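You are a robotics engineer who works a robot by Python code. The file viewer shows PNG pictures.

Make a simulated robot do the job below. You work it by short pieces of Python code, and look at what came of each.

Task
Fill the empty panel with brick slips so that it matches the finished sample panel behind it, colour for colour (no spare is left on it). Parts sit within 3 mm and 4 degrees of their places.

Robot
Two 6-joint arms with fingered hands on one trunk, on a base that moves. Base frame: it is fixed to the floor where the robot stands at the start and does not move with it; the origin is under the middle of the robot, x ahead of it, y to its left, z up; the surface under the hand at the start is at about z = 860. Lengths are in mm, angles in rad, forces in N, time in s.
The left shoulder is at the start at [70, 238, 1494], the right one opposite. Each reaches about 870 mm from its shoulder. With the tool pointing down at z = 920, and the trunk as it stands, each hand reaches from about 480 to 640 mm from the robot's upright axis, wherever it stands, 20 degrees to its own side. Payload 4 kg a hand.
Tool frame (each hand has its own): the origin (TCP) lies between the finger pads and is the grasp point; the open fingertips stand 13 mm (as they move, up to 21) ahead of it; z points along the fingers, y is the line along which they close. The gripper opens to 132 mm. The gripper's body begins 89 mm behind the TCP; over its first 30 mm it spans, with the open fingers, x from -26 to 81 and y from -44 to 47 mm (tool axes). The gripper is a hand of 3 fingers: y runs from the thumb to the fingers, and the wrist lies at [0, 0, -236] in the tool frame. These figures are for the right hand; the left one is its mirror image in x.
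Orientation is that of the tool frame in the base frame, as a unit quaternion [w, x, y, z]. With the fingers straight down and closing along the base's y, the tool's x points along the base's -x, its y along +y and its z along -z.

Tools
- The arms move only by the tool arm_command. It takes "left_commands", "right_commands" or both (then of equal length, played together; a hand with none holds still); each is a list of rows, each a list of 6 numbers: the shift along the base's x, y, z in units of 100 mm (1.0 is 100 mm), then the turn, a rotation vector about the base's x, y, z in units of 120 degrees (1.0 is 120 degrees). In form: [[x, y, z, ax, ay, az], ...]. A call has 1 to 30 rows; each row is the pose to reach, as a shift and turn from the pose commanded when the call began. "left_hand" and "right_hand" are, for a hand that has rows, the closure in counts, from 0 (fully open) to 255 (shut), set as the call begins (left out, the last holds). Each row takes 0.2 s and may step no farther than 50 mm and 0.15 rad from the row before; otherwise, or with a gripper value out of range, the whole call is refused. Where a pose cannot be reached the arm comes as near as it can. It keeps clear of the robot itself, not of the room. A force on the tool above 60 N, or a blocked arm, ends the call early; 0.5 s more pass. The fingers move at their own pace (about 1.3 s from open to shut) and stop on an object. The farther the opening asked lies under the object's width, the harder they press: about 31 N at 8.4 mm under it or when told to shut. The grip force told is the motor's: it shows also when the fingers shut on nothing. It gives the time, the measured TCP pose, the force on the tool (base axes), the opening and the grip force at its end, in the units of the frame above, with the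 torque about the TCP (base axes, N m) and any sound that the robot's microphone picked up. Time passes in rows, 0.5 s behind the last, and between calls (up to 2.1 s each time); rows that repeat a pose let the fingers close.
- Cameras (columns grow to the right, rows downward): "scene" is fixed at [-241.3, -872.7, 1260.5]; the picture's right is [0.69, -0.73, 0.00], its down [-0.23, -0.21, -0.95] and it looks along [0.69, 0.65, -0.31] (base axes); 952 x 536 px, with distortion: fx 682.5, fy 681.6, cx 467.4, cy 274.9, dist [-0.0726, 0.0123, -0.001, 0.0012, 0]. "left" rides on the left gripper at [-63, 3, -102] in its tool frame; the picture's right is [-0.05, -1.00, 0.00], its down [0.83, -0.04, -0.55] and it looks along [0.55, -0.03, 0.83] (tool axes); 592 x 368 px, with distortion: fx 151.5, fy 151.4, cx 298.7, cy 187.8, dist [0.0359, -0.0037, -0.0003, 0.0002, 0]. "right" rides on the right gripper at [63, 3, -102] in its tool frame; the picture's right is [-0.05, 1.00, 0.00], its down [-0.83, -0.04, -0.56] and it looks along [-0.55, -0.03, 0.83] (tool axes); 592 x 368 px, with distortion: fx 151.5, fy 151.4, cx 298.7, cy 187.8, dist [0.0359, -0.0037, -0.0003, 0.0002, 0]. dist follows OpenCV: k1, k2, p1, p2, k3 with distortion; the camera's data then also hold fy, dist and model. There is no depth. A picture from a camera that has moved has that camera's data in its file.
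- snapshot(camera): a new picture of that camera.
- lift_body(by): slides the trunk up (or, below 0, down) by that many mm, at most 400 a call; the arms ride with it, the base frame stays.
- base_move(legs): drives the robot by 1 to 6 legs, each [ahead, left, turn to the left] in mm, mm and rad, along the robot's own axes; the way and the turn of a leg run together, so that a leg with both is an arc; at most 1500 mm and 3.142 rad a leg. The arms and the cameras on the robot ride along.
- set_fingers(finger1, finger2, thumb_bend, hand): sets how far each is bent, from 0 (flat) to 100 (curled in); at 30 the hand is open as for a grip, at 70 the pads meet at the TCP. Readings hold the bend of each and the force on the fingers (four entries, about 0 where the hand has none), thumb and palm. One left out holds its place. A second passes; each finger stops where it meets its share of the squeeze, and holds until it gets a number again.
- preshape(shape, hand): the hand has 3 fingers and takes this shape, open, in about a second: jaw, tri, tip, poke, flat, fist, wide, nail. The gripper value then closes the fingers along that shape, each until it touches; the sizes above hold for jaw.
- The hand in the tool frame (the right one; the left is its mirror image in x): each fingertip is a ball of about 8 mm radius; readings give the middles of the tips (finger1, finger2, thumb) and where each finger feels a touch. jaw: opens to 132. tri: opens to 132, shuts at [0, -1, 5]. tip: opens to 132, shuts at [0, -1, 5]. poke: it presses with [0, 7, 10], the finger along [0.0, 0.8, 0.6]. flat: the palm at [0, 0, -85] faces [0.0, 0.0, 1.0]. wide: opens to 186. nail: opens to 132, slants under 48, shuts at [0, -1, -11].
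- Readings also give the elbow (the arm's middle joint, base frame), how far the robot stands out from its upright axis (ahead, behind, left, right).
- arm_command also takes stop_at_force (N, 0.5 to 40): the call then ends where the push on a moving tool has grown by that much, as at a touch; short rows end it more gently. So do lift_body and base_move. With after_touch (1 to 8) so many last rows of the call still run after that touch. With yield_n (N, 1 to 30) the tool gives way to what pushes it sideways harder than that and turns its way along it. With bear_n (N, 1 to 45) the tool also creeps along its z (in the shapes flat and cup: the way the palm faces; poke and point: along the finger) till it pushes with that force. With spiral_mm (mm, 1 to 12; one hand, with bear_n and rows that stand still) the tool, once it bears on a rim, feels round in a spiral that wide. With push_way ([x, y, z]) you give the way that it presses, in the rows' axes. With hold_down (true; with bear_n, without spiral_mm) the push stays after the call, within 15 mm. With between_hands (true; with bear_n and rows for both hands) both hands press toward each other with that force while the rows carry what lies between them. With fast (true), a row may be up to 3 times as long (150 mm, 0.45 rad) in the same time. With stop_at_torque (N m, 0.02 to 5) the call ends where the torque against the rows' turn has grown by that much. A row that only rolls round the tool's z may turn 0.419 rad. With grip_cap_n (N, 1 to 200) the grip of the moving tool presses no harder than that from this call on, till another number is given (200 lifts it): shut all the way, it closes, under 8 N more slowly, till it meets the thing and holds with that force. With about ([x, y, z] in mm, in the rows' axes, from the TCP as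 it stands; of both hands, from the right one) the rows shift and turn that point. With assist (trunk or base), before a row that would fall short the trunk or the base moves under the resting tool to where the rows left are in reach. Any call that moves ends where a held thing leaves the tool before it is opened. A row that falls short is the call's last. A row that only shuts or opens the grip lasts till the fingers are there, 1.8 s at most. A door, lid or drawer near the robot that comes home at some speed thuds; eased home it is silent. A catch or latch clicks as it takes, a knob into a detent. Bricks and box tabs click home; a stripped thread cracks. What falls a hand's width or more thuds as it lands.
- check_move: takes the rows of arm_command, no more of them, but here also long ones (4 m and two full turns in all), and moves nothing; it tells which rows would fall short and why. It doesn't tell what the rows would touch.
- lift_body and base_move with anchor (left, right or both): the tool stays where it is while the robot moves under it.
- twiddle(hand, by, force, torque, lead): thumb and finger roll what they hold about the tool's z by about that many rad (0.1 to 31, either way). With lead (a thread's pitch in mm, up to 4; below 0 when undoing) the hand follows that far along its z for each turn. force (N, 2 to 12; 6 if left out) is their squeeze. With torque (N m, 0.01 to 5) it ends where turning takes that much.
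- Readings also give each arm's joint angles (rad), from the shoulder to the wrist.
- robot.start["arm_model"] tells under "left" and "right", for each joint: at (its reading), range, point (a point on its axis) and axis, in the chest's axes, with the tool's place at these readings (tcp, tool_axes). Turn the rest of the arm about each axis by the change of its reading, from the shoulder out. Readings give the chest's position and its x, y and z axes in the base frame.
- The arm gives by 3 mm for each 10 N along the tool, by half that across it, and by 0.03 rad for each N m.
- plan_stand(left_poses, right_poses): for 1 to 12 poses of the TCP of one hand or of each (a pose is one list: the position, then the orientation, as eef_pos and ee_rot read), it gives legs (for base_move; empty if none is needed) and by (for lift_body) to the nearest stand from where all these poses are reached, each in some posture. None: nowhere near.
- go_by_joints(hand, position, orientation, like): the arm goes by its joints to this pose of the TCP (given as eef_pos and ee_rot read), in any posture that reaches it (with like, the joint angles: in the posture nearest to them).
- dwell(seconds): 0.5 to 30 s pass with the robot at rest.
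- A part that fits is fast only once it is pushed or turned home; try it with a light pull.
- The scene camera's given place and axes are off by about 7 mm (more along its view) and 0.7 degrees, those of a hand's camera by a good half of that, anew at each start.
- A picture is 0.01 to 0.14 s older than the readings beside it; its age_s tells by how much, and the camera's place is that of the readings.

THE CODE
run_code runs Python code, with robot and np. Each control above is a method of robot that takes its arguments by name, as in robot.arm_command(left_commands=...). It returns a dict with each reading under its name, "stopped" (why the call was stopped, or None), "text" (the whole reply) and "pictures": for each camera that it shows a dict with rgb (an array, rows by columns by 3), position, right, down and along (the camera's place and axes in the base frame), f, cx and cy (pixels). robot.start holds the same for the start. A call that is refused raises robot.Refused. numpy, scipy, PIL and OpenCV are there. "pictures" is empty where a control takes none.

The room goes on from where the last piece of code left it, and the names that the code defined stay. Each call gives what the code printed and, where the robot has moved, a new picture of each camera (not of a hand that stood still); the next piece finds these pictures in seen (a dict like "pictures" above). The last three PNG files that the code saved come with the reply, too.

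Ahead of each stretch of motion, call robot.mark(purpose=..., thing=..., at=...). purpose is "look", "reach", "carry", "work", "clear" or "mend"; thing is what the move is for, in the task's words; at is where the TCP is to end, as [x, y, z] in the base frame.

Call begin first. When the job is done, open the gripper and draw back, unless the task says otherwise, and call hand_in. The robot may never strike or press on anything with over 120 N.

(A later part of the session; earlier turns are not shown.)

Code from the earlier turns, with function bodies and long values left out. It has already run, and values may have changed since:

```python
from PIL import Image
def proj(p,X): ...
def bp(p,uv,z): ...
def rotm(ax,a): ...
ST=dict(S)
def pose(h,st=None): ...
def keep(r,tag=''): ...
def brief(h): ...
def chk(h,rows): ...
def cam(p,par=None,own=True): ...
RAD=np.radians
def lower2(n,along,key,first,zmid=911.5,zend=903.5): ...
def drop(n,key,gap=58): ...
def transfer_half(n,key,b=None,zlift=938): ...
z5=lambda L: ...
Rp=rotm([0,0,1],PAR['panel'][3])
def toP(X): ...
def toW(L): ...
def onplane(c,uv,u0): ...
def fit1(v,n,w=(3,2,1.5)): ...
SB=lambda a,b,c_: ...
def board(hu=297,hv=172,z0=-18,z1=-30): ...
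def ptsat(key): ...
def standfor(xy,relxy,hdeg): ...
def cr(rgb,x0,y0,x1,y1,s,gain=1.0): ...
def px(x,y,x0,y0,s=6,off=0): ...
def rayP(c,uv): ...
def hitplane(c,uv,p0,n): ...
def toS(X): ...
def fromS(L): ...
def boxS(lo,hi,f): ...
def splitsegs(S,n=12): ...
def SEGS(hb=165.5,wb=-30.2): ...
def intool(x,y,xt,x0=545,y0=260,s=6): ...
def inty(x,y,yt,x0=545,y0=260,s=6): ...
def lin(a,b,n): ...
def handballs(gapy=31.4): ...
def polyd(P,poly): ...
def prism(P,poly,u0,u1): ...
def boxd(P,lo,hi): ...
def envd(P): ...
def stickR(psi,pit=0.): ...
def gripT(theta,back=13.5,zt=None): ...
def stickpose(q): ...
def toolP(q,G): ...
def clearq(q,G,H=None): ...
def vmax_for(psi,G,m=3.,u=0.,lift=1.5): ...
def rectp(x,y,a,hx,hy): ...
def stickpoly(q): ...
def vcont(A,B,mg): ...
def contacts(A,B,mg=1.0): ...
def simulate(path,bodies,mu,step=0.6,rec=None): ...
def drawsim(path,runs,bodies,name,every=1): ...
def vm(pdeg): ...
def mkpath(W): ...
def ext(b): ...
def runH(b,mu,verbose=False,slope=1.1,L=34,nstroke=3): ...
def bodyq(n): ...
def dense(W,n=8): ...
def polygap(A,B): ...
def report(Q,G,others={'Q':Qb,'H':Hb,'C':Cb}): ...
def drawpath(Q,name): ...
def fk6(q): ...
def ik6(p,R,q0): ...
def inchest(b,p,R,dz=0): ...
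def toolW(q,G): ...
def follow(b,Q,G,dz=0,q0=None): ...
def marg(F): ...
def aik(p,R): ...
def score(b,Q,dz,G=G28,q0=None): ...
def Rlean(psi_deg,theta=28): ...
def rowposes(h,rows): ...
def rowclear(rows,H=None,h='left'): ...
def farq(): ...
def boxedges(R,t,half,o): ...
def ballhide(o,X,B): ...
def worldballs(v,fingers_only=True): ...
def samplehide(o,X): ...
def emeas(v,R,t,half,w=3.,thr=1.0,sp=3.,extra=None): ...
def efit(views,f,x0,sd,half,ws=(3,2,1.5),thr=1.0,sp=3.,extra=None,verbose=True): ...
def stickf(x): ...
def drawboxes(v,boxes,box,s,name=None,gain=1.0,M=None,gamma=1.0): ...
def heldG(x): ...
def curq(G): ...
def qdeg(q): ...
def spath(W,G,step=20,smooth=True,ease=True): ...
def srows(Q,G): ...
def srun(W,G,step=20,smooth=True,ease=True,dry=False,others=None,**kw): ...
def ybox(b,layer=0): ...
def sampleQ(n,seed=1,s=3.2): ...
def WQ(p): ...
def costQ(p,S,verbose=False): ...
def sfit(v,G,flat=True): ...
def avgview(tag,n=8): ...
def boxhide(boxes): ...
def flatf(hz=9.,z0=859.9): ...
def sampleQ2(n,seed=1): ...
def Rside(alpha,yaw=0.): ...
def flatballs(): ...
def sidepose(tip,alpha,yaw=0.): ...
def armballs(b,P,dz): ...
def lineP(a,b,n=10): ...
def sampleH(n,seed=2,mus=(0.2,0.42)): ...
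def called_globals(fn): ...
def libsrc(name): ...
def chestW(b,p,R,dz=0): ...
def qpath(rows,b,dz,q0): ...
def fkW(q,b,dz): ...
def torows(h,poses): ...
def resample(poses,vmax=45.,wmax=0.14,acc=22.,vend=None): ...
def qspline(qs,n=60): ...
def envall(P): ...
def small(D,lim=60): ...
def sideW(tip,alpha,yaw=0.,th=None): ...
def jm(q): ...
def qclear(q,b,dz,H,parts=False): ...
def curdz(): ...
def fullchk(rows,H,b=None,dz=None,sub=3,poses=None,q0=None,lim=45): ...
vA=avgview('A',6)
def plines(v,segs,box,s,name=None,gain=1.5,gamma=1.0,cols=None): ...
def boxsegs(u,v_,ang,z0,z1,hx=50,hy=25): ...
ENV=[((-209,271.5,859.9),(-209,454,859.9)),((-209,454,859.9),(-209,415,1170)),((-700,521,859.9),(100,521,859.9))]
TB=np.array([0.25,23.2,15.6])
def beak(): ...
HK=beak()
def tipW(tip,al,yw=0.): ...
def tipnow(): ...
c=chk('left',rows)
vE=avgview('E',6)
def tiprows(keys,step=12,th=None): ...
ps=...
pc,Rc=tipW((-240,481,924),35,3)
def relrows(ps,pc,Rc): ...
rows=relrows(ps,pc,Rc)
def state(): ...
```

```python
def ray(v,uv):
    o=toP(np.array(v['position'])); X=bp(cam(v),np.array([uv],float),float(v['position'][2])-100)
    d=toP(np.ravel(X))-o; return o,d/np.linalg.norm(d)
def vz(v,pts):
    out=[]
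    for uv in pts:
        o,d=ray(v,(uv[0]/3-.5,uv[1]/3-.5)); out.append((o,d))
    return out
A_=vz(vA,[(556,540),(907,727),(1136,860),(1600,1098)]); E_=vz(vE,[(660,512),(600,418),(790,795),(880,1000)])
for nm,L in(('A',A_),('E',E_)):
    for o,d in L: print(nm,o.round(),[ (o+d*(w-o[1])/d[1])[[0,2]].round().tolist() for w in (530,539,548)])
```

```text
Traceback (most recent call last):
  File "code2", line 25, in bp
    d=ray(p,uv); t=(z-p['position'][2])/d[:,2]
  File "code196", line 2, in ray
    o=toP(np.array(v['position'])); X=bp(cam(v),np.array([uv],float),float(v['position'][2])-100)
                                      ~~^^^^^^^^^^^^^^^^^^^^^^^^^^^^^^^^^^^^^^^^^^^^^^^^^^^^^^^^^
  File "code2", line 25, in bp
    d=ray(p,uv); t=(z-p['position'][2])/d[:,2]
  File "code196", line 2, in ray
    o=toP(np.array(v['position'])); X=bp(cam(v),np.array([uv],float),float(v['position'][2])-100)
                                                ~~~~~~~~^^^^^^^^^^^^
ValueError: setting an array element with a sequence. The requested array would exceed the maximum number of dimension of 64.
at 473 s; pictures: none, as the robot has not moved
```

```python
s=libsrc('ray'); print(s)
c=cam(vA); print({k:(np.round(x,3) if k!='rgb' else None) for k,x in c.items() if k in('position','right','down','along','f','fy','cx','cy','dist','model')}, list(c.keys()))
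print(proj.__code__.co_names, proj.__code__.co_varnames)
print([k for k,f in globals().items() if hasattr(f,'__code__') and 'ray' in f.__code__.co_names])
```

```text
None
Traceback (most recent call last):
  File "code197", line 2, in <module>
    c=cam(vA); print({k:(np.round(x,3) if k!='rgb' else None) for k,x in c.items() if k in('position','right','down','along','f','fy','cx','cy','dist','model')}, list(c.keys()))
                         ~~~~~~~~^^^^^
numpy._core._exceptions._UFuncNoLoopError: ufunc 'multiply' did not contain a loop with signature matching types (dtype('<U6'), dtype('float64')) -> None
at 473 s; pictures: none, as the robot has not moved
```

```python
print({k:x for k,x in c.items() if k!='rgb'})
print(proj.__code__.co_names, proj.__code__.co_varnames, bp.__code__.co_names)
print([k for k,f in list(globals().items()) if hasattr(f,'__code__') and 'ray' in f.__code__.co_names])
```

```text
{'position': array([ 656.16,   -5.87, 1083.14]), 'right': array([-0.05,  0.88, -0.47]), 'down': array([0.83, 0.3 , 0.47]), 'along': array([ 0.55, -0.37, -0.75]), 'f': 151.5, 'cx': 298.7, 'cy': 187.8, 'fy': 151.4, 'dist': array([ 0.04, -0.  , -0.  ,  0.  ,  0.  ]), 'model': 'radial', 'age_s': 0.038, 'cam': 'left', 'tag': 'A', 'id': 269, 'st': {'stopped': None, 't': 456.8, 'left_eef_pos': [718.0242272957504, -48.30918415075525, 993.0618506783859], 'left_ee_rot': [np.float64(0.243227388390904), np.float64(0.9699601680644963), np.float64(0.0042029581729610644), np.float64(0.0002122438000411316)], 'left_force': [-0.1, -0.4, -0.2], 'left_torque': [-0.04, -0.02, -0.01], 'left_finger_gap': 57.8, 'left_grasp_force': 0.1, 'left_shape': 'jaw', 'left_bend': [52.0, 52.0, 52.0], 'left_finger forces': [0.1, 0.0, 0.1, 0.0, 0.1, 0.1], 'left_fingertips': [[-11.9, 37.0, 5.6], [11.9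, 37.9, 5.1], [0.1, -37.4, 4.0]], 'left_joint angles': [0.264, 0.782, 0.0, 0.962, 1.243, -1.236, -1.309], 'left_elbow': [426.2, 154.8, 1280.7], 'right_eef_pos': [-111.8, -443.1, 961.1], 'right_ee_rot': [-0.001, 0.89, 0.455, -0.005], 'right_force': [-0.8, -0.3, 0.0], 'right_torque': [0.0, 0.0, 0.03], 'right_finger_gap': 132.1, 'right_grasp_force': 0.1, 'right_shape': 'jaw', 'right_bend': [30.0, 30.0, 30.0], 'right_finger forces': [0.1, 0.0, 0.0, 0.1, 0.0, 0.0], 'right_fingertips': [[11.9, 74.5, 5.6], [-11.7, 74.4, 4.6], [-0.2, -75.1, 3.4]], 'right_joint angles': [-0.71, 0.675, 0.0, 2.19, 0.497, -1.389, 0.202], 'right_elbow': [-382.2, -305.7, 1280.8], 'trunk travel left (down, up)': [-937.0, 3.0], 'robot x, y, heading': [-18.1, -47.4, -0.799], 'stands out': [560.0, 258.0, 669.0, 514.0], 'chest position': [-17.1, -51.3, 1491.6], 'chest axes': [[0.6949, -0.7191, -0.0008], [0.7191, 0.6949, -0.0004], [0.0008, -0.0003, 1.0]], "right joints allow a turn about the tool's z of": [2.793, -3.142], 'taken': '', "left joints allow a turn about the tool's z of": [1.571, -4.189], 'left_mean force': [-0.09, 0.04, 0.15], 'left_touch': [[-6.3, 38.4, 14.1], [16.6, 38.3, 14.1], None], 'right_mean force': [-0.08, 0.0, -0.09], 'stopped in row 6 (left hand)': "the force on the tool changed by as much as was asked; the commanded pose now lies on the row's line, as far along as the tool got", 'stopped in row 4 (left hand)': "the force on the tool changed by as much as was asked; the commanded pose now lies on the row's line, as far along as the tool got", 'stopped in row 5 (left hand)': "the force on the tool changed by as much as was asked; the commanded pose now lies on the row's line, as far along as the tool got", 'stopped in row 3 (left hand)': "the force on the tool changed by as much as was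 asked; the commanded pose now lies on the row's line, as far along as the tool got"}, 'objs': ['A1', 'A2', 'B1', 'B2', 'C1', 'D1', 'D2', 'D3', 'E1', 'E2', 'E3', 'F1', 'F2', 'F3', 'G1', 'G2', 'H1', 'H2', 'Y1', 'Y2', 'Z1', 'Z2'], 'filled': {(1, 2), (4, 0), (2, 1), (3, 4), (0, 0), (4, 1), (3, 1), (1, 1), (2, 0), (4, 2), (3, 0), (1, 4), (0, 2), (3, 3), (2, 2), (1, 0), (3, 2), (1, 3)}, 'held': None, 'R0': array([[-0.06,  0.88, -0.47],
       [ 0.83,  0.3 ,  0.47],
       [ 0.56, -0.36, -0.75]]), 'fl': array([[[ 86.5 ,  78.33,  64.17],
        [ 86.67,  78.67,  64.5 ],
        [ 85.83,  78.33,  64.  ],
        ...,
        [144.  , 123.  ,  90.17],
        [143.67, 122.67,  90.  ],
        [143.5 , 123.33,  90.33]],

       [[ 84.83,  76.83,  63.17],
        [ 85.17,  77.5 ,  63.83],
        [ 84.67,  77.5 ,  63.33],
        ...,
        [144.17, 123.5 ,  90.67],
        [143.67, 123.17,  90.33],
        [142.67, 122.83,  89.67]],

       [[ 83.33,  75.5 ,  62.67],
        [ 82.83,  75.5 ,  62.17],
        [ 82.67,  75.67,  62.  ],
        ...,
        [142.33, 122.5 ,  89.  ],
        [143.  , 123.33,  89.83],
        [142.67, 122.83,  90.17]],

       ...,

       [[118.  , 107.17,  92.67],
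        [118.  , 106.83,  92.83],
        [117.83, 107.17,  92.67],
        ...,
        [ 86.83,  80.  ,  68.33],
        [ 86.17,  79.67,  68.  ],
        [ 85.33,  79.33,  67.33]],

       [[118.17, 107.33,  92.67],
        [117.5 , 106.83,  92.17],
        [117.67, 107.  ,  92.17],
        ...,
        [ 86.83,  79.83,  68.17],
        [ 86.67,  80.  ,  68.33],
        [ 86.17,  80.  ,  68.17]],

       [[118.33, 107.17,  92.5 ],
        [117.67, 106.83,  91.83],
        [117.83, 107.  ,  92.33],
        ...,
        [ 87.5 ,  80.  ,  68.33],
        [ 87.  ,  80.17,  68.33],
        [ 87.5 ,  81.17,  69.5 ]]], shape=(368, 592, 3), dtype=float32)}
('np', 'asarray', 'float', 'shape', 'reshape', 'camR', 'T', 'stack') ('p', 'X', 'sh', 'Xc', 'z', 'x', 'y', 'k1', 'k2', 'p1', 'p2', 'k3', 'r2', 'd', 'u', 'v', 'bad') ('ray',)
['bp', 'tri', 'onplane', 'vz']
at 473 s; pictures: none, as the robot has not moved
```

```python
def ray(p,uv):
    uv=np.asarray(uv,float).reshape(-1,2); k1,k2,p1,p2,k3=p['dist']
    xd=(uv[:,0]-p['cx'])/p['f']; yd=(uv[:,1]-p['cy'])/p['fy']; x,y=xd.copy(),yd.copy()
    for _ in range(60):
        r2=x*x+y*y; d=1+k1*r2+k2*r2**2+k3*r2**3
        x,y=(xd-2*p1*x*y-p2*(r2+2*x*x))/d,(yd-p1*(r2+2*y*y)-2*p2*x*y)/d
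    D=np.c_[x,y,np.ones_like(x)]@np.array([p['right'],p['down'],p['along']]); return D/np.linalg.norm(D,axis=1)[:,None]
c=cam(vA); X=bp(c,[(100,300),(400,50)],860); print(np.array(proj(c,X)).round(2))
for nm,v_,pts in(('A',vA,[(556,540),(907,727),(1136,860),(1600,1098)]),('E',vE,[(660,512),(600,418),(790,795),(880,1000)])):
    c=cam(v_); o=toP(c['position'])
    for uv in pts:
        d=Rp.T@ray(c,(uv[0]/3-.5,uv[1]/3-.5))[0]; print(nm,o.round(),[(o+d*(w-o[1])/d[1])[[0,2]].round().tolist() for w in (530,539,548)])
```

```text
[[-10000. -10000.]
 [   400.     50.]]
A [-410.  352. 1083.] [[-130.0, 963.0], [-116.0, 957.0], [-102.0, 951.0]]
A [-410.  352. 1083.] [[-374.0, 962.0], [-372.0, 956.0], [-370.0, 949.0]]
A [-410.  352. 1083.] [[-472.0, 964.0], [-475.0, 958.0], [-478.0, 952.0]]
A [-410.  352. 1083.] [[-594.0, 956.0], [-604.0, 950.0], [-613.0, 943.0]]
E [-341.  414.  976.] [[-125.0, 953.0], [-108.0, 952.0], [-91.0, 950.0]]
E [-341.  414.  976.] [[16.0, 958.0], [44.0, 957.0], [72.0, 955.0]]
E [-341.  414.  976.] [[-282.0, 958.0], [-278.0, 956.0], [-273.0, 955.0]]
E [-341.  414.  976.] [[-326.0, 959.0], [-324.0, 958.0], [-323.0, 956.0]]
at 473 s; pictures: none, as the robot has not moved
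```

```python
keys=[(-123,480,903,34,2),(-148,490.5,903,34,6),(-158,491.5,902.5,34,7),(-172,491.5,899.5,34,8),(-178,491.5,897.5,34,8),(-190,491.5,895,34,8),(-208,491.5,892.8,34,8),(-224,491.5,891.3,34,8),(-238,491.5,887.5,34,8),(-244,491.5,886.5,34,8)]
ps=tiprows(keys,step=4.25); pc,Rc=tipW(keys[0][:3],34,2)
rows=relrows(ps,pc,Rc); c=chk('left',rows); f=fullchk(rows,HK,sub=1); print(len(rows),c,f)
assert len(rows)<=30 and 'every row' in c and min(f['clear'].values())>7
keep(robot.arm_command(left_commands=rows.tolist(),bear_n=8,push_way=[0,0,-1],hold_down=True)); brief('left'); state(); print([l for l in ST['text'].split('\n') if not l.startswith('right')][:8])
vD=avgview('D',6)
Image.fromarray(np.clip(vD['rgb'].astype(float)*1.8,0,255).astype(np.uint8)).crop((170,70,400,260)).resize((1380,1140),Image.BICUBIC).save('a.png')
```

```text
30 every row is in reach {'clear': {'foot': 12, 'wall': 11, 'table': 17}, 'jm': 0.69, 'err': np.float64(0.1), 'jstep': np.float64(0.02), 'q': [0.55, 0.8, 0.88, 1.6, -1.27, -1.33]}
left t=479.6 pos [ 780.2 -158.   851.5] yaw -177.18 tilt [-56.53  -3.3 ] F [-0.4, -3.3, 5.9] T [-0.18, -0.02, 0.03] gap 0.0 grip 0.0 base [-18.1, -47.4, -0.799] stopped None
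tips [[-237.6, 479.8, 864.5], [-240.5, 503.0, 865.2], [-254.4, 488.6, 870.0]] F(u,v,z) [ 3.3 -0.1  5.9] fing [7.8, 0.0, 0.0, 0.0, 0.0, 0.0] bend [54.0, 53.0, 16.0]
touch [[-8.7, 23.6, 11.2], None, None]
['t: 479.6', 'left_eef_pos: [780.2, -158.0, 851.5]', 'left_ee_rot: [0.474, 0.88, 0.024, 0.016]', 'left_force: [-0.4, -3.3, 5.9]', 'left_still pressing with: 8', 'left_torque: [-0.18, -0.02, 0.03]', 'left_finger_gap: 0.0', 'left_grasp_force: 0.0']
at 480 s; pictures: scene, left, a.png
```

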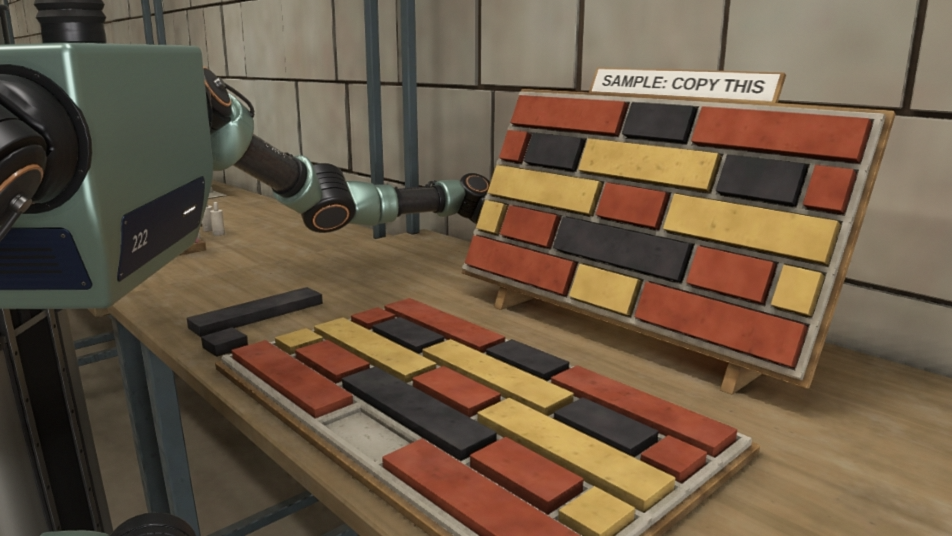

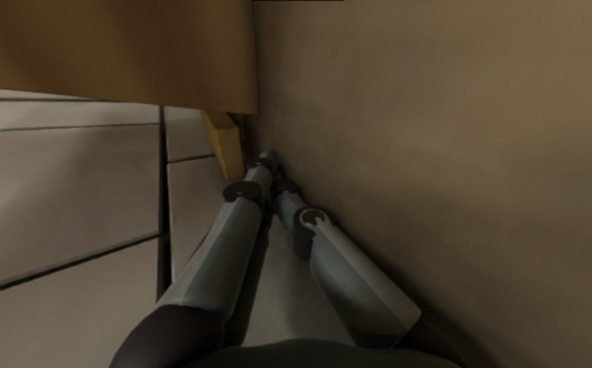

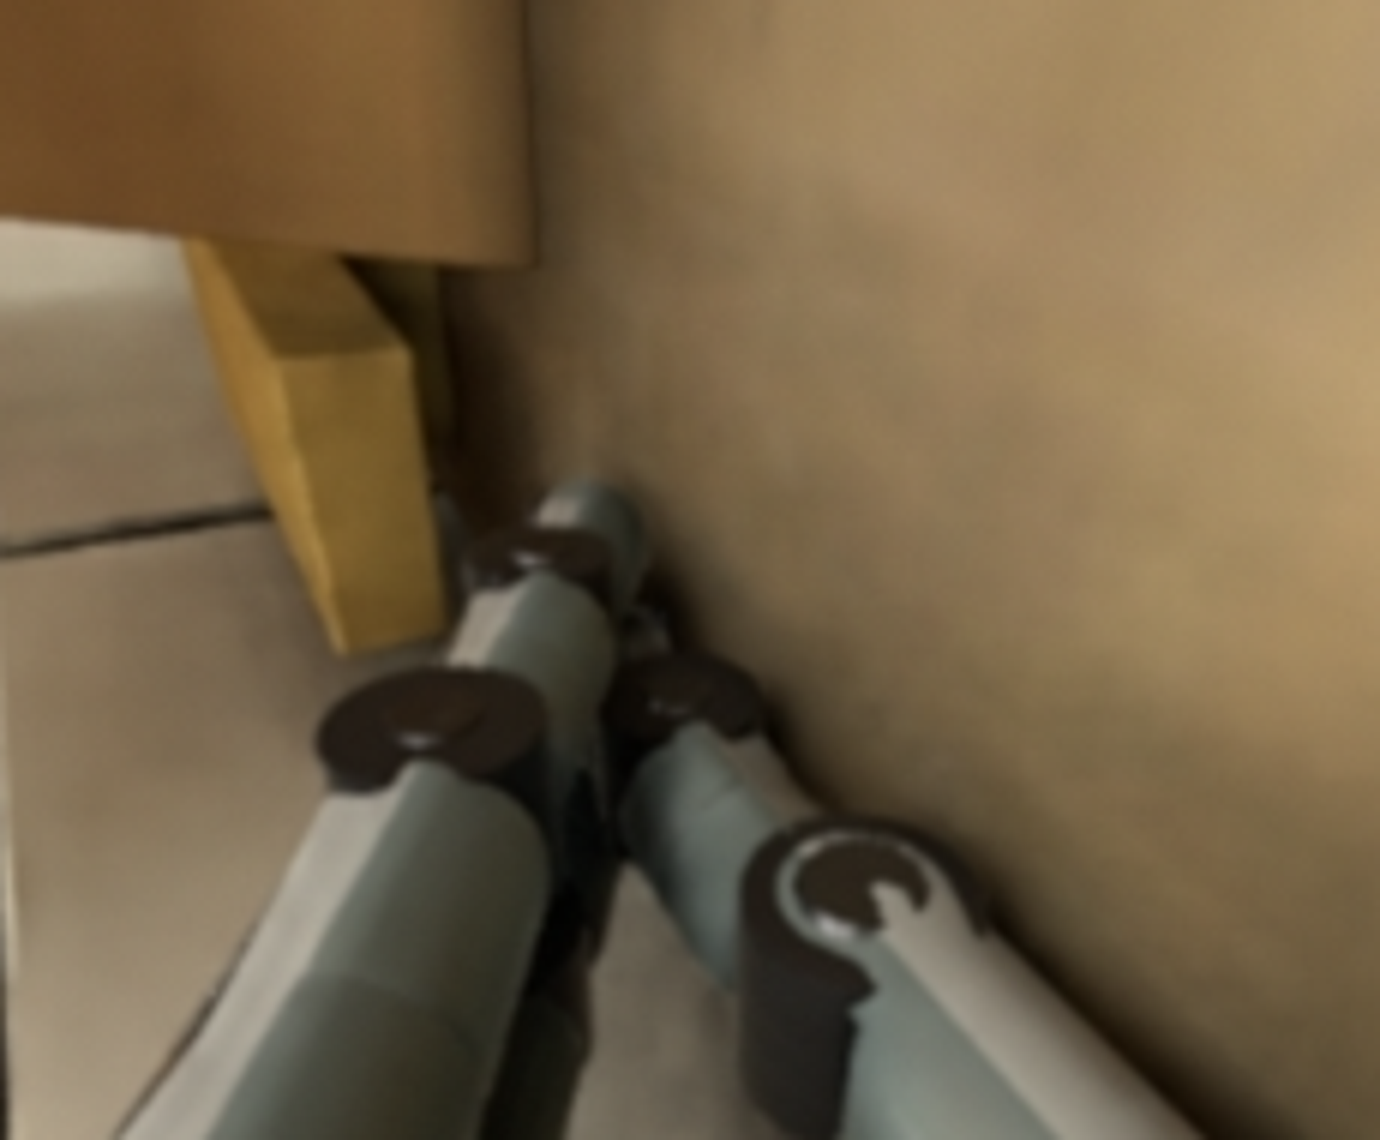

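```python
from scipy.optimize import least_squares
def pxc(pt,o=(170,70),s=6): return np.array([o[0]+pt[0]/s-.5,o[1]+pt[1]/s-.5])
def prP(c,X): return np.ravel(proj(c,np.ravel(toW(X))))
def linedist(c,a,b,pt):
    P=np.array([prP(c,np.array(a)+(np.array(b)-np.array(a))*f) for f in np.linspace(0,1,25)]); P=P[P[:,0]>-1e3]
    d=np.linalg.norm(P-pt,axis=1); i=min(np.argmin(d),len(P)-2); t=P[i+1]-P[i]; t/=np.linalg.norm(t); e=pt-P[i]; return t[0]*e[1]-t[1]*e[0]
def corners(x):
    R=rotm([0,0,1],x[3])@rotm([0,1,0],x[4])@rotm([1,0,0],x[5]); return lambda a,b,c_: x[:3]+R@np.array([50*a,25*b,9*c_])
c=cam(vD)
def resD(x):
    off=x[6:9]; C=corners(x[:6]); r=[]
    for (a,b,c_),pt in (((-1,-1,1),(278,357)),((-1,-1,-1),(410,350)),((-1,1,1),(338,653)),((-1,1,-1),(443,630))): r+=list(prP(c,C(a,b,c_)+off)-pxc(pt))
    r+=[linedist(c,C(-1,-1,1)+off,C(1,-1,1)+off,pxc((186,240))),linedist(c,C(-1,-1,-1)+off,C(1,-1,-1)+off,pxc((338,255)))]
    r+=list(prP(c,np.array([-209,455.5,859.9])+off)-pxc((533,265)))
    r+=[linedist(c,np.array([-209,455.5,859.9])+off,np.array([-209,416.5,1170])+off,pxc((0,217))),linedist(c,np.array([-209,455.5,859.9])+off,np.array([-209,300,859.9])+off,pxc((523,10)))]
    r+=list(off/2.5)+[x[5]/0.02]
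    return np.array(r)
s=least_squares(resD,[-150,485,887,0,0,0,0,0,0]); x=s.x; print(x[:3].round(1),np.degrees(x[3:6]).round(1),x[6:].round(1),np.abs(s.fun).round(1))
print('sd',np.sqrt(np.diag(np.linalg.inv(s.jac.T@s.jac)))*0.5)
C=corners(x[:6]); print([C(a,b,-1).round(1).tolist() for a in(-1,1) for b in(-1,1)])
s2=least_squares(lambda y:resD(np.r_[y[0],y[1],886.9,y[2],0,0,y[3:]]),[-150,485,0,0,0,0]); print(s2.x.round(2),np.degrees(s2.x[2]),np.abs(s2.fun).round(1))
y=s2.x; off=y[3:]
S=[(np.array(a)+off,np.array(b)+off) for a,b in ENV[:2]+boxsegs(y[0],y[1],y[2],877.9,895.9)+boxsegs(-109.7,473.1,RAD(-5.7),859.9,877.9)]
plines(vD,S,(170,70,330,220),8,'a.png',gain=2.0,gamma=0.85)
```

```text
[-155.8  486.9  889.8] [-4.1 -3.6  0.8] [ 0.7 -0.7  1.3] [0.9 0.5 0.7 0.4 0.  0.2 0.4 0.6 0.5 0.7 0.5 0.8 0.5 0.4 0.3 0.3 0.5 0.7]
sd [2.27 1.96 1.06 0.02 0.01 0.01 1.13 0.4  0.49]
[[-206.7, 465.6, 877.3], [-203.2, 515.5, 878.0], [-107.2, 458.5, 883.6], [-103.7, 508.4, 884.2]]
[-153.52  490.52   -0.03    1.41   -0.46    0.9 ] -1.521160529471248 [1.8 0.6 0.4 0.  0.3 0.2 0.7 0.1 2.2 0.6 0.7 0.8 0.6 0.2 0.6 0.2 0.4 0. ]
at 480 s; pictures: a.png
```

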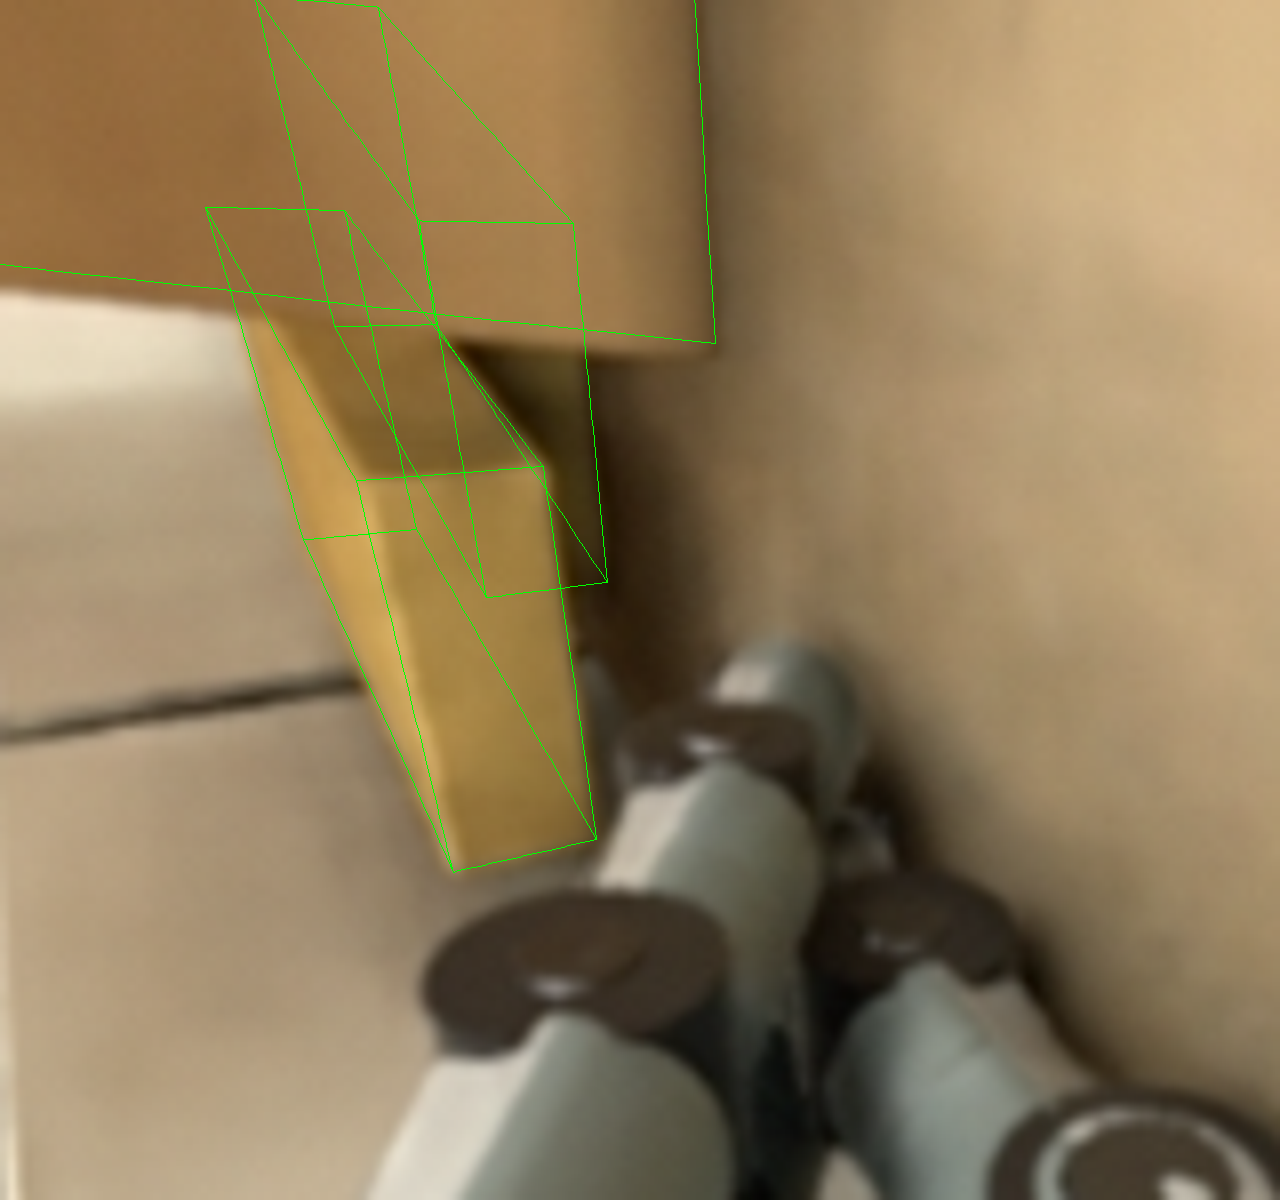

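```python
pc,Rc=tipW((-244,491.5,862),34,8)
wp=[tipW((-238,490,895),36,7),tipW((-222,488,916),38,5),tipW((-150,487,917),38,3.5),tipW((-131,487,909),38,3.5)]
dense=[(pc,Rc)]+wp
# corner-cut and resample
P=[np.r_[(-244,491.5,862),34,8],np.r_[(-238,490,900),36,7],np.r_[(-226,488,918),38,5],np.r_[(-140,487,918),38,3.5],np.r_[(-131,487,908),38,3.5]]
K=qspline(np.array(P)/100)*100; ps=resample([tipW(k[:3],k[3],k[4]) for k in K],vmax=22,acc=12,vend=6)
rows=relrows(ps,pc,Rc); c=chk('left',rows); f=fullchk(None,HK,poses=ps); print(len(rows),c,f)
print([toP(p+R@TB).round().tolist() for p,R in ps])
assert 'every row' in c and f['clear']['foot']>8.5 and f['clear']['wall']>6
robot.mark(purpose='mend',thing='yellow half brick slip',at=[int(x) for x in ps[-1][0]])
keep(robot.arm_command(left_commands=rows.tolist())); brief('left'); state()
```

```text
9 every row is in reach {'clear': {'sample': 38, 'foot': 14, 'wall': 8, 'table': 11}, 'jm': 0.62, 'err': np.float64(0.1), 'jstep': np.float64(0.1), 'q': [0.83, 0.58, 0.78, 1.22, -1.35, -1.24]}
[[-242.0, 491.0, 873.0], [-239.0, 490.0, 892.0], [-231.0, 489.0, 910.0], [-212.0, 488.0, 917.0], [-191.0, 488.0, 918.0], [-171.0, 487.0, 918.0], [-150.0, 487.0, 917.0], [-135.0, 487.0, 912.0], [-131.0, 487.0, 908.0]]
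left t=481.8 pos [ 770.  -267.9  895.4] yaw 178.57 tilt [-51.84   1.  ] F [-0.8, -0.4, 0.4] T [0.02, 0.02, 0.01] gap 0.0 grip 0.0 base [-18.1, -47.4, -0.799] stopped None
tips [[-128.4, 476.2, 905.7], [-128.9, 499.4, 904.9], [-142.5, 486.2, 912.7]] F(u,v,z) [ 0.5 -0.8  0.4] fing [0.1, 0.1, 0.0, 0.0, 0.0, 0.0] bend [55.0, 55.0, 16.0]
at 482 s; pictures: scene, left
```

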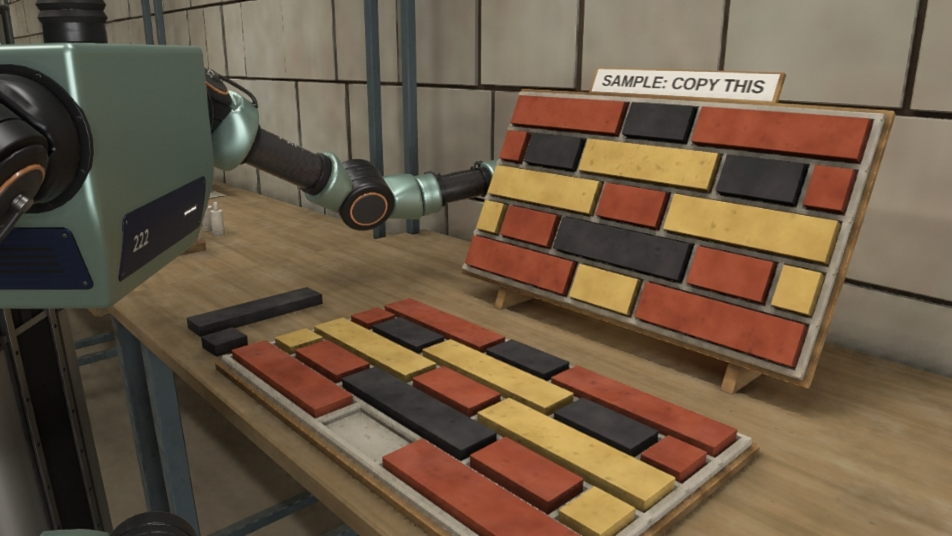

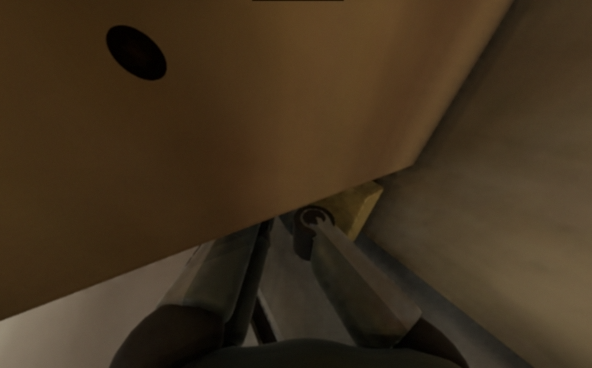

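```python
pc,Rc=tipW((-131,487,908),38,3.5)
keys=[(-131,487,903,38,3.5),(-160,487.5,903,38,5),(-175,487.5,901.5,38,5.5),(-190,487.5,898.5,38,6),(-206,487.5,893.5,38,6),(-232,487.5,892,38,6)]
ps=[tipW((-131,487,z),38,3.5) for z in (905,903,903)]+tiprows(keys,step=3.9)
rows=relrows(ps,pc,Rc); c=chk('left',rows); f=fullchk(None,HK,poses=ps,sub=1); print(len(rows),c,f)
assert len(rows)<=30 and 'every row' in c and min(f['clear'].values())>7
robot.mark(purpose='work',thing='yellow half brick slip',at=[int(x) for x in ps[-1][0]])
keep(robot.arm_command(left_commands=rows.tolist(),bear_n=9,push_way=[0,0,-1],hold_down=True)); brief('left'); state(); print([l for l in ST['text'].split('\n') if 'sound' in l or 'press' in l])
vD2=avgview('D2',6)
Image.fromarray(np.clip(vD2['rgb'].astype(float)*1.9,0,255).astype(np.uint8)).crop((170,70,400,260)).resize((1380,1140),Image.BICUBIC).save('a.png')
```

```text
30 every row is in reach {'clear': {'sample': 39, 'foot': 14, 'wall': 8, 'table': 24}, 'jm': 0.66, 'err': np.float64(0.1), 'jstep': np.float64(0.05), 'q': [0.61, 0.78, 0.9, 1.46, -1.34, -1.26]}
left t=488.3 pos [ 776.4 -171.5  877.9] yaw -178.63 tilt [-53.06  -1.58] F [-0.7, -5.9, 10.0] T [-0.26, 0.1, 0.07] gap 0.0 grip 0.1 base [-18.1, -47.4, -0.799] stopped None
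tips [[-230.5, 475.3, 882.0], [-226.5, 499.5, 888.0], [-239.5, 485.7, 895.6]] F(u,v,z) [ 5.9 -0.2 10. ] fing [16.0, 0.0, 0.1, 0.0, 0.0, 0.1] bend [59.0, 55.0, 16.0]
touch [[-10.2, 15.6, 13.5], None, None]
['left_still pressing with: 9']
at 488 s; pictures: scene, left, a.png
```

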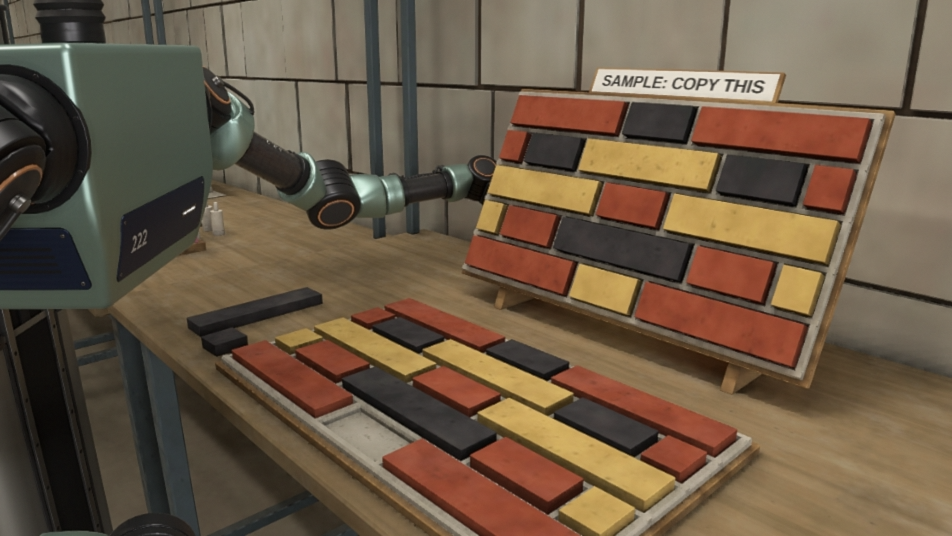

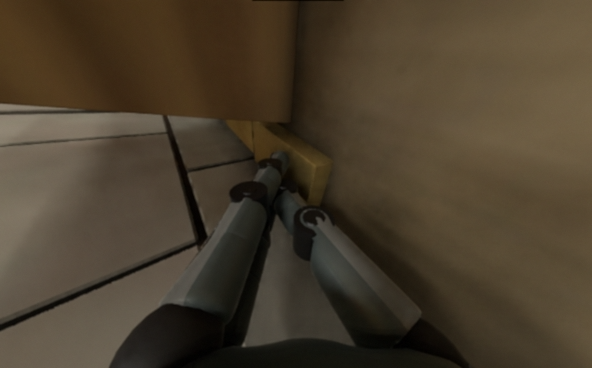

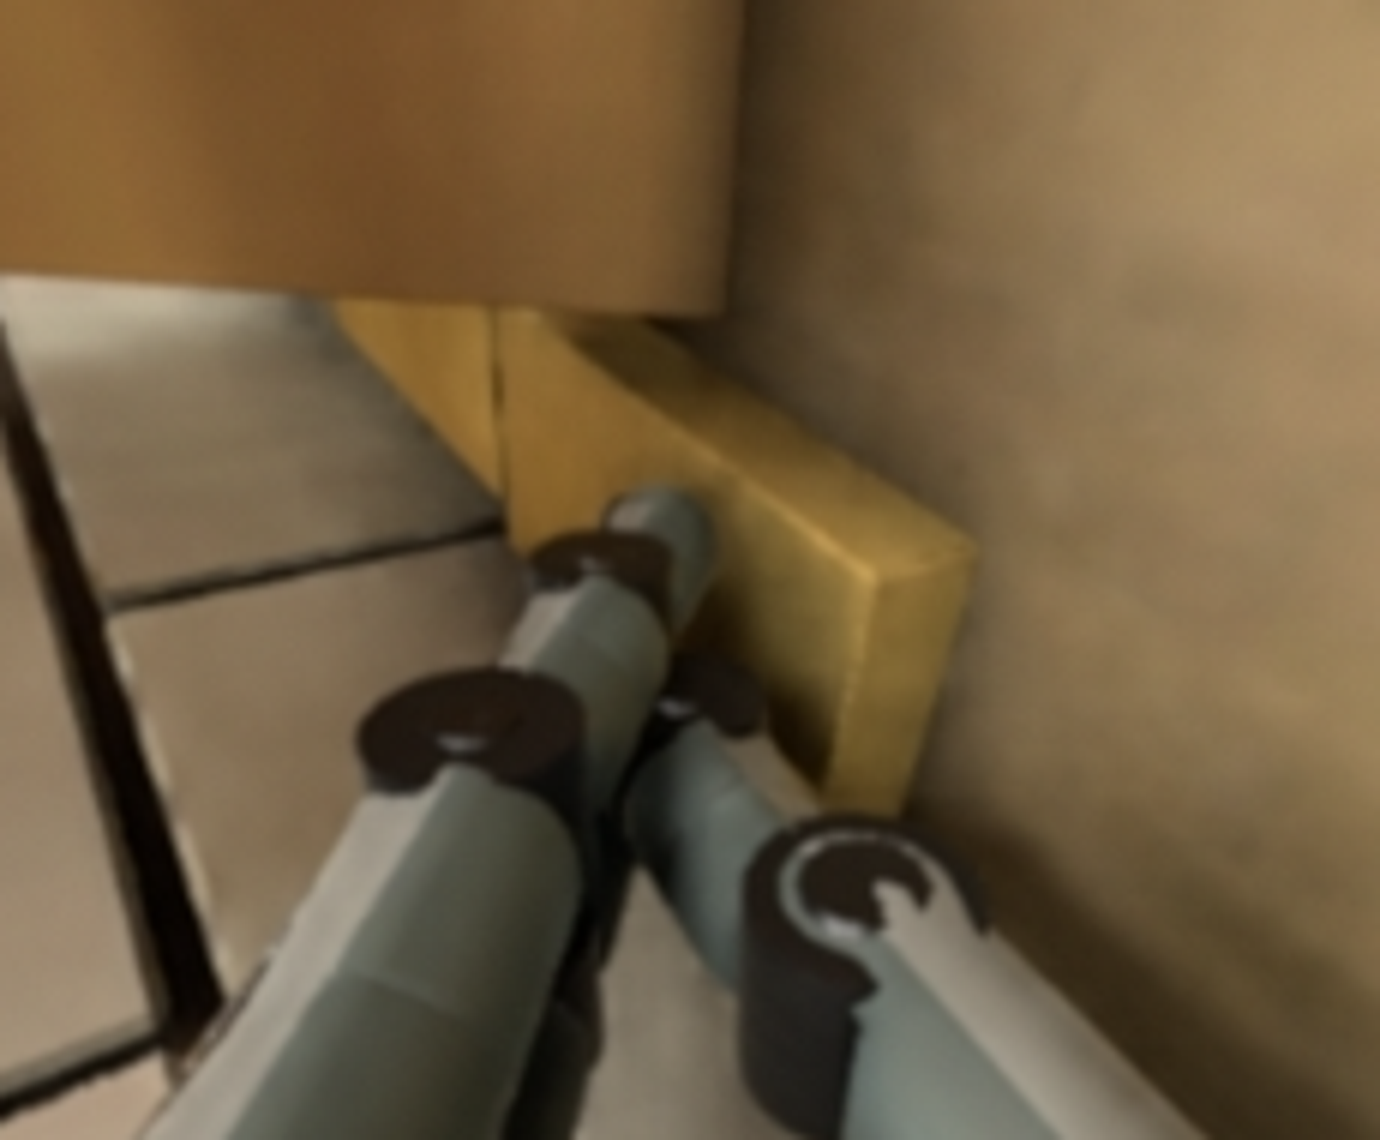

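```python
c=cam(vD2)
def flatC(u,v_,a): return corners(np.array([u,v_,868.9,a,0,0]))
def resD2(x):
    off=x[6:9]; C=flatC(*x[:3]); L=flatC(*x[3:6]); r=[]
    for k,pt in (((-1,-1,1),(873,578)),((-1,-1,-1),(975,540)),((1,1,1),(507,540))): r+=list(prP(c,C(*k)+off)-pxc(pt))
    for k1,k2,pt in (((-1,-1,1),(1,-1,1),(560,340)),((-1,-1,-1),(1,-1,-1),(690,350)),((-1,-1,1),(-1,1,1),(828,790)),((-1,-1,-1),(-1,1,-1),(903,815)),((1,-1,1),(1,1,1),(499,330)),((1,-1,1),(1,1,1),(505,490))):
        r.append(linedist(c,C(*k1)+off,C(*k2)+off,pxc(pt)))
    for k1,k2,pt in (((-1,1,1),(1,1,1),(335,305)),((-1,1,1),(1,1,1),(490,490)),((-1,-1,1),(-1,1,1),(492,320)),((-1,-1,1),(-1,1,1),(499,470))):
        r.append(linedist(c,L(*k1)+off,L(*k2)+off,pxc(pt)))
    a=np.array([-209,455.5,859.9])+off
    r+=list(prP(c,a)-pxc((722,316)))+[linedist(c,a,np.array([-209,416.5,1170])+off,pxc((0,272))),linedist(c,a,np.array([-209,300,859.9])+off,pxc((742,10)))]
    return np.array(r+list(off/2.5))
s=least_squares(resD2,[-220,490,0,-110,473,-0.1,0,0,0]); x=s.x; print(x[:2].round(1),np.degrees(x[2]).round(1),x[3:5].round(1),np.degrees(x[5]).round(1),x[6:].round(1),np.abs(s.fun).round(1))
print('sd',(np.sqrt(np.diag(np.linalg.inv(s.jac.T@s.jac)))*0.6).round(2)); off=x[6:]
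S=[(np.array(a)+off,np.array(b)+off) for a,b in ENV[:2]+boxsegs(*x[:3],859.9,877.9)+boxsegs(*x[3:6],859.9,877.9)]
plines(vD2,S,(200,90,360,230),8,'a.png',gain=2.0,gamma=0.85)
```

```text
[-214.8  487.7] -1.7 [-113.9  473.9] -5.3 [2.6 0.2 0.9] [0.5 0.1 1.5 0.4 0.5 0.7 0.1 0.3 0.9 0.5 0.9 0.2 0.  0.  0.1 0.1 0.3 0.7 0.4 0.3 1.  0.1 0.4]
sd [0.63 0.43 0.01 1.48 1.25 0.02 0.82 0.37 0.5 ]
at 488 s; pictures: a.png
```

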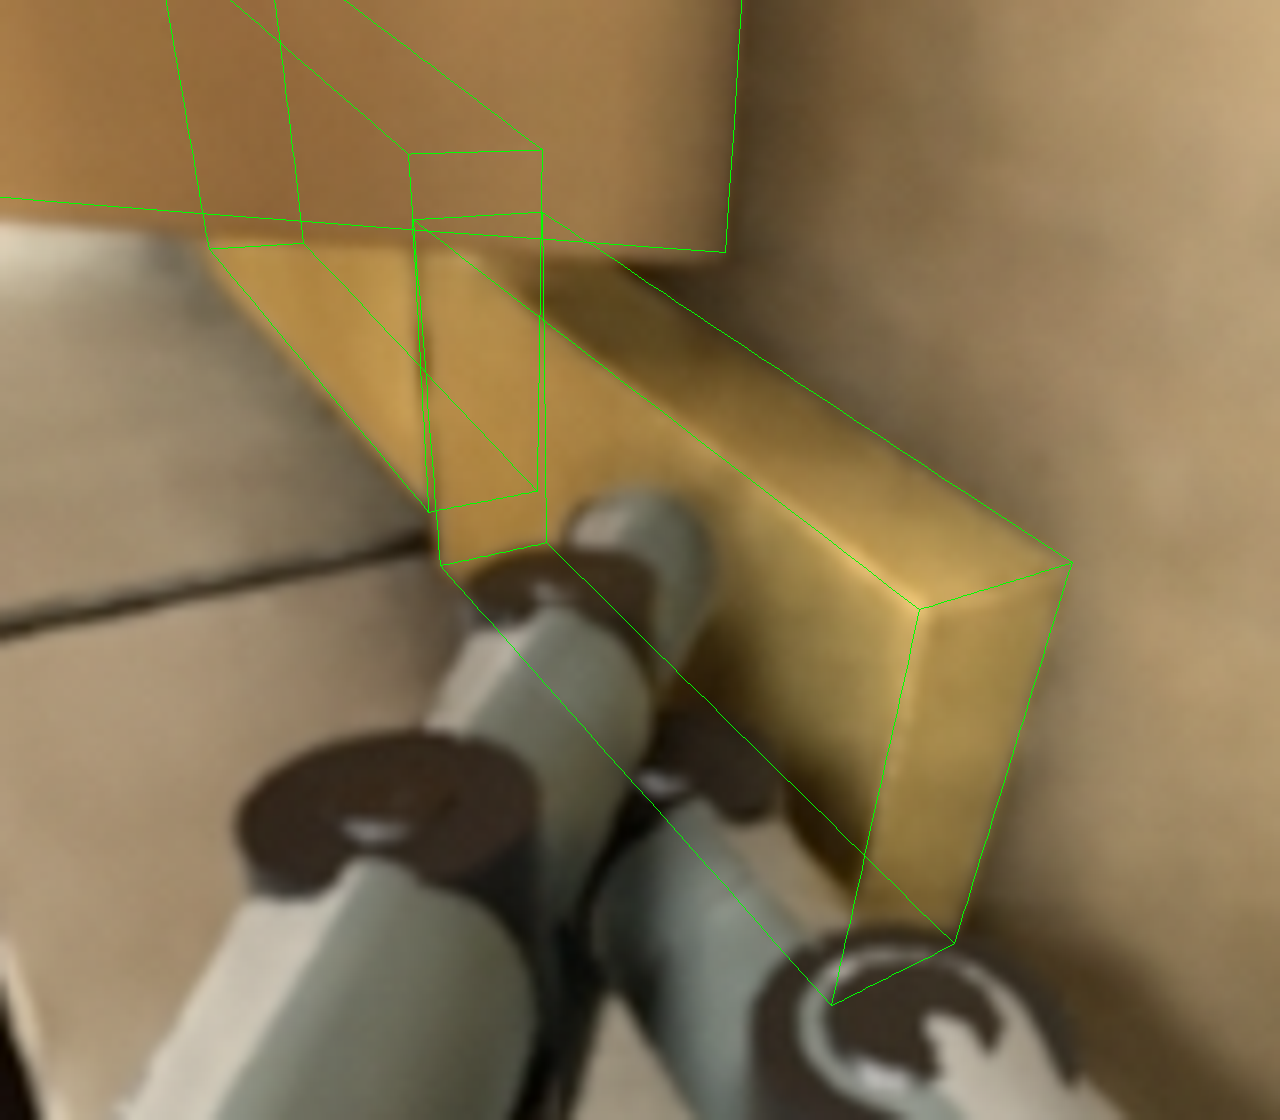

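```python
pc,Rc=tipW((-232,487.5,886),38,6)
ps=[tipW((-232,487.5,885),38,6),tipW((-232,487.5,884),38,6)]+[tipW((-232-3*i,487.5,884),38+0.5*i,6) for i in range(1,7)]
rows=relrows(ps,pc,Rc)
keep(robot.arm_command(left_commands=rows.tolist(),bear_n=20,push_way=[0,0,-1],hold_down=True)); brief('left'); state()
vD3=avgview('D3',6)
S=[(np.array(a)+off,np.array(b)+off) for a,b in ENV[:2]+boxsegs(*x[:3],859.9,877.9)]
plines(vD3,S,(200,90,360,230),8,'a.png',gain=2.0,gamma=0.85)
```

```text
left t=490.4 pos [ 778.  -154.8  880.2] yaw -178.74 tilt [-50.81  -1.39] F [-1.4, -7.8, 21.0] T [-0.49, 0.23, 0.04] gap 0.0 grip 0.1 base [-18.1, -47.4, -0.799] stopped None
tips [[-247.4, 475.4, 883.9], [-242.8, 499.7, 889.2], [-255.6, 486.0, 897.3]] F(u,v,z) [ 7.9 -0.8 21. ] fing [26.9, 0.0, 0.0, 0.1, 0.1, 0.1] bend [60.0, 55.0, 16.0]
touch [[-9.5, 15.3, 14.2], None, None]
at 490 s; pictures: scene, left, a.png
```

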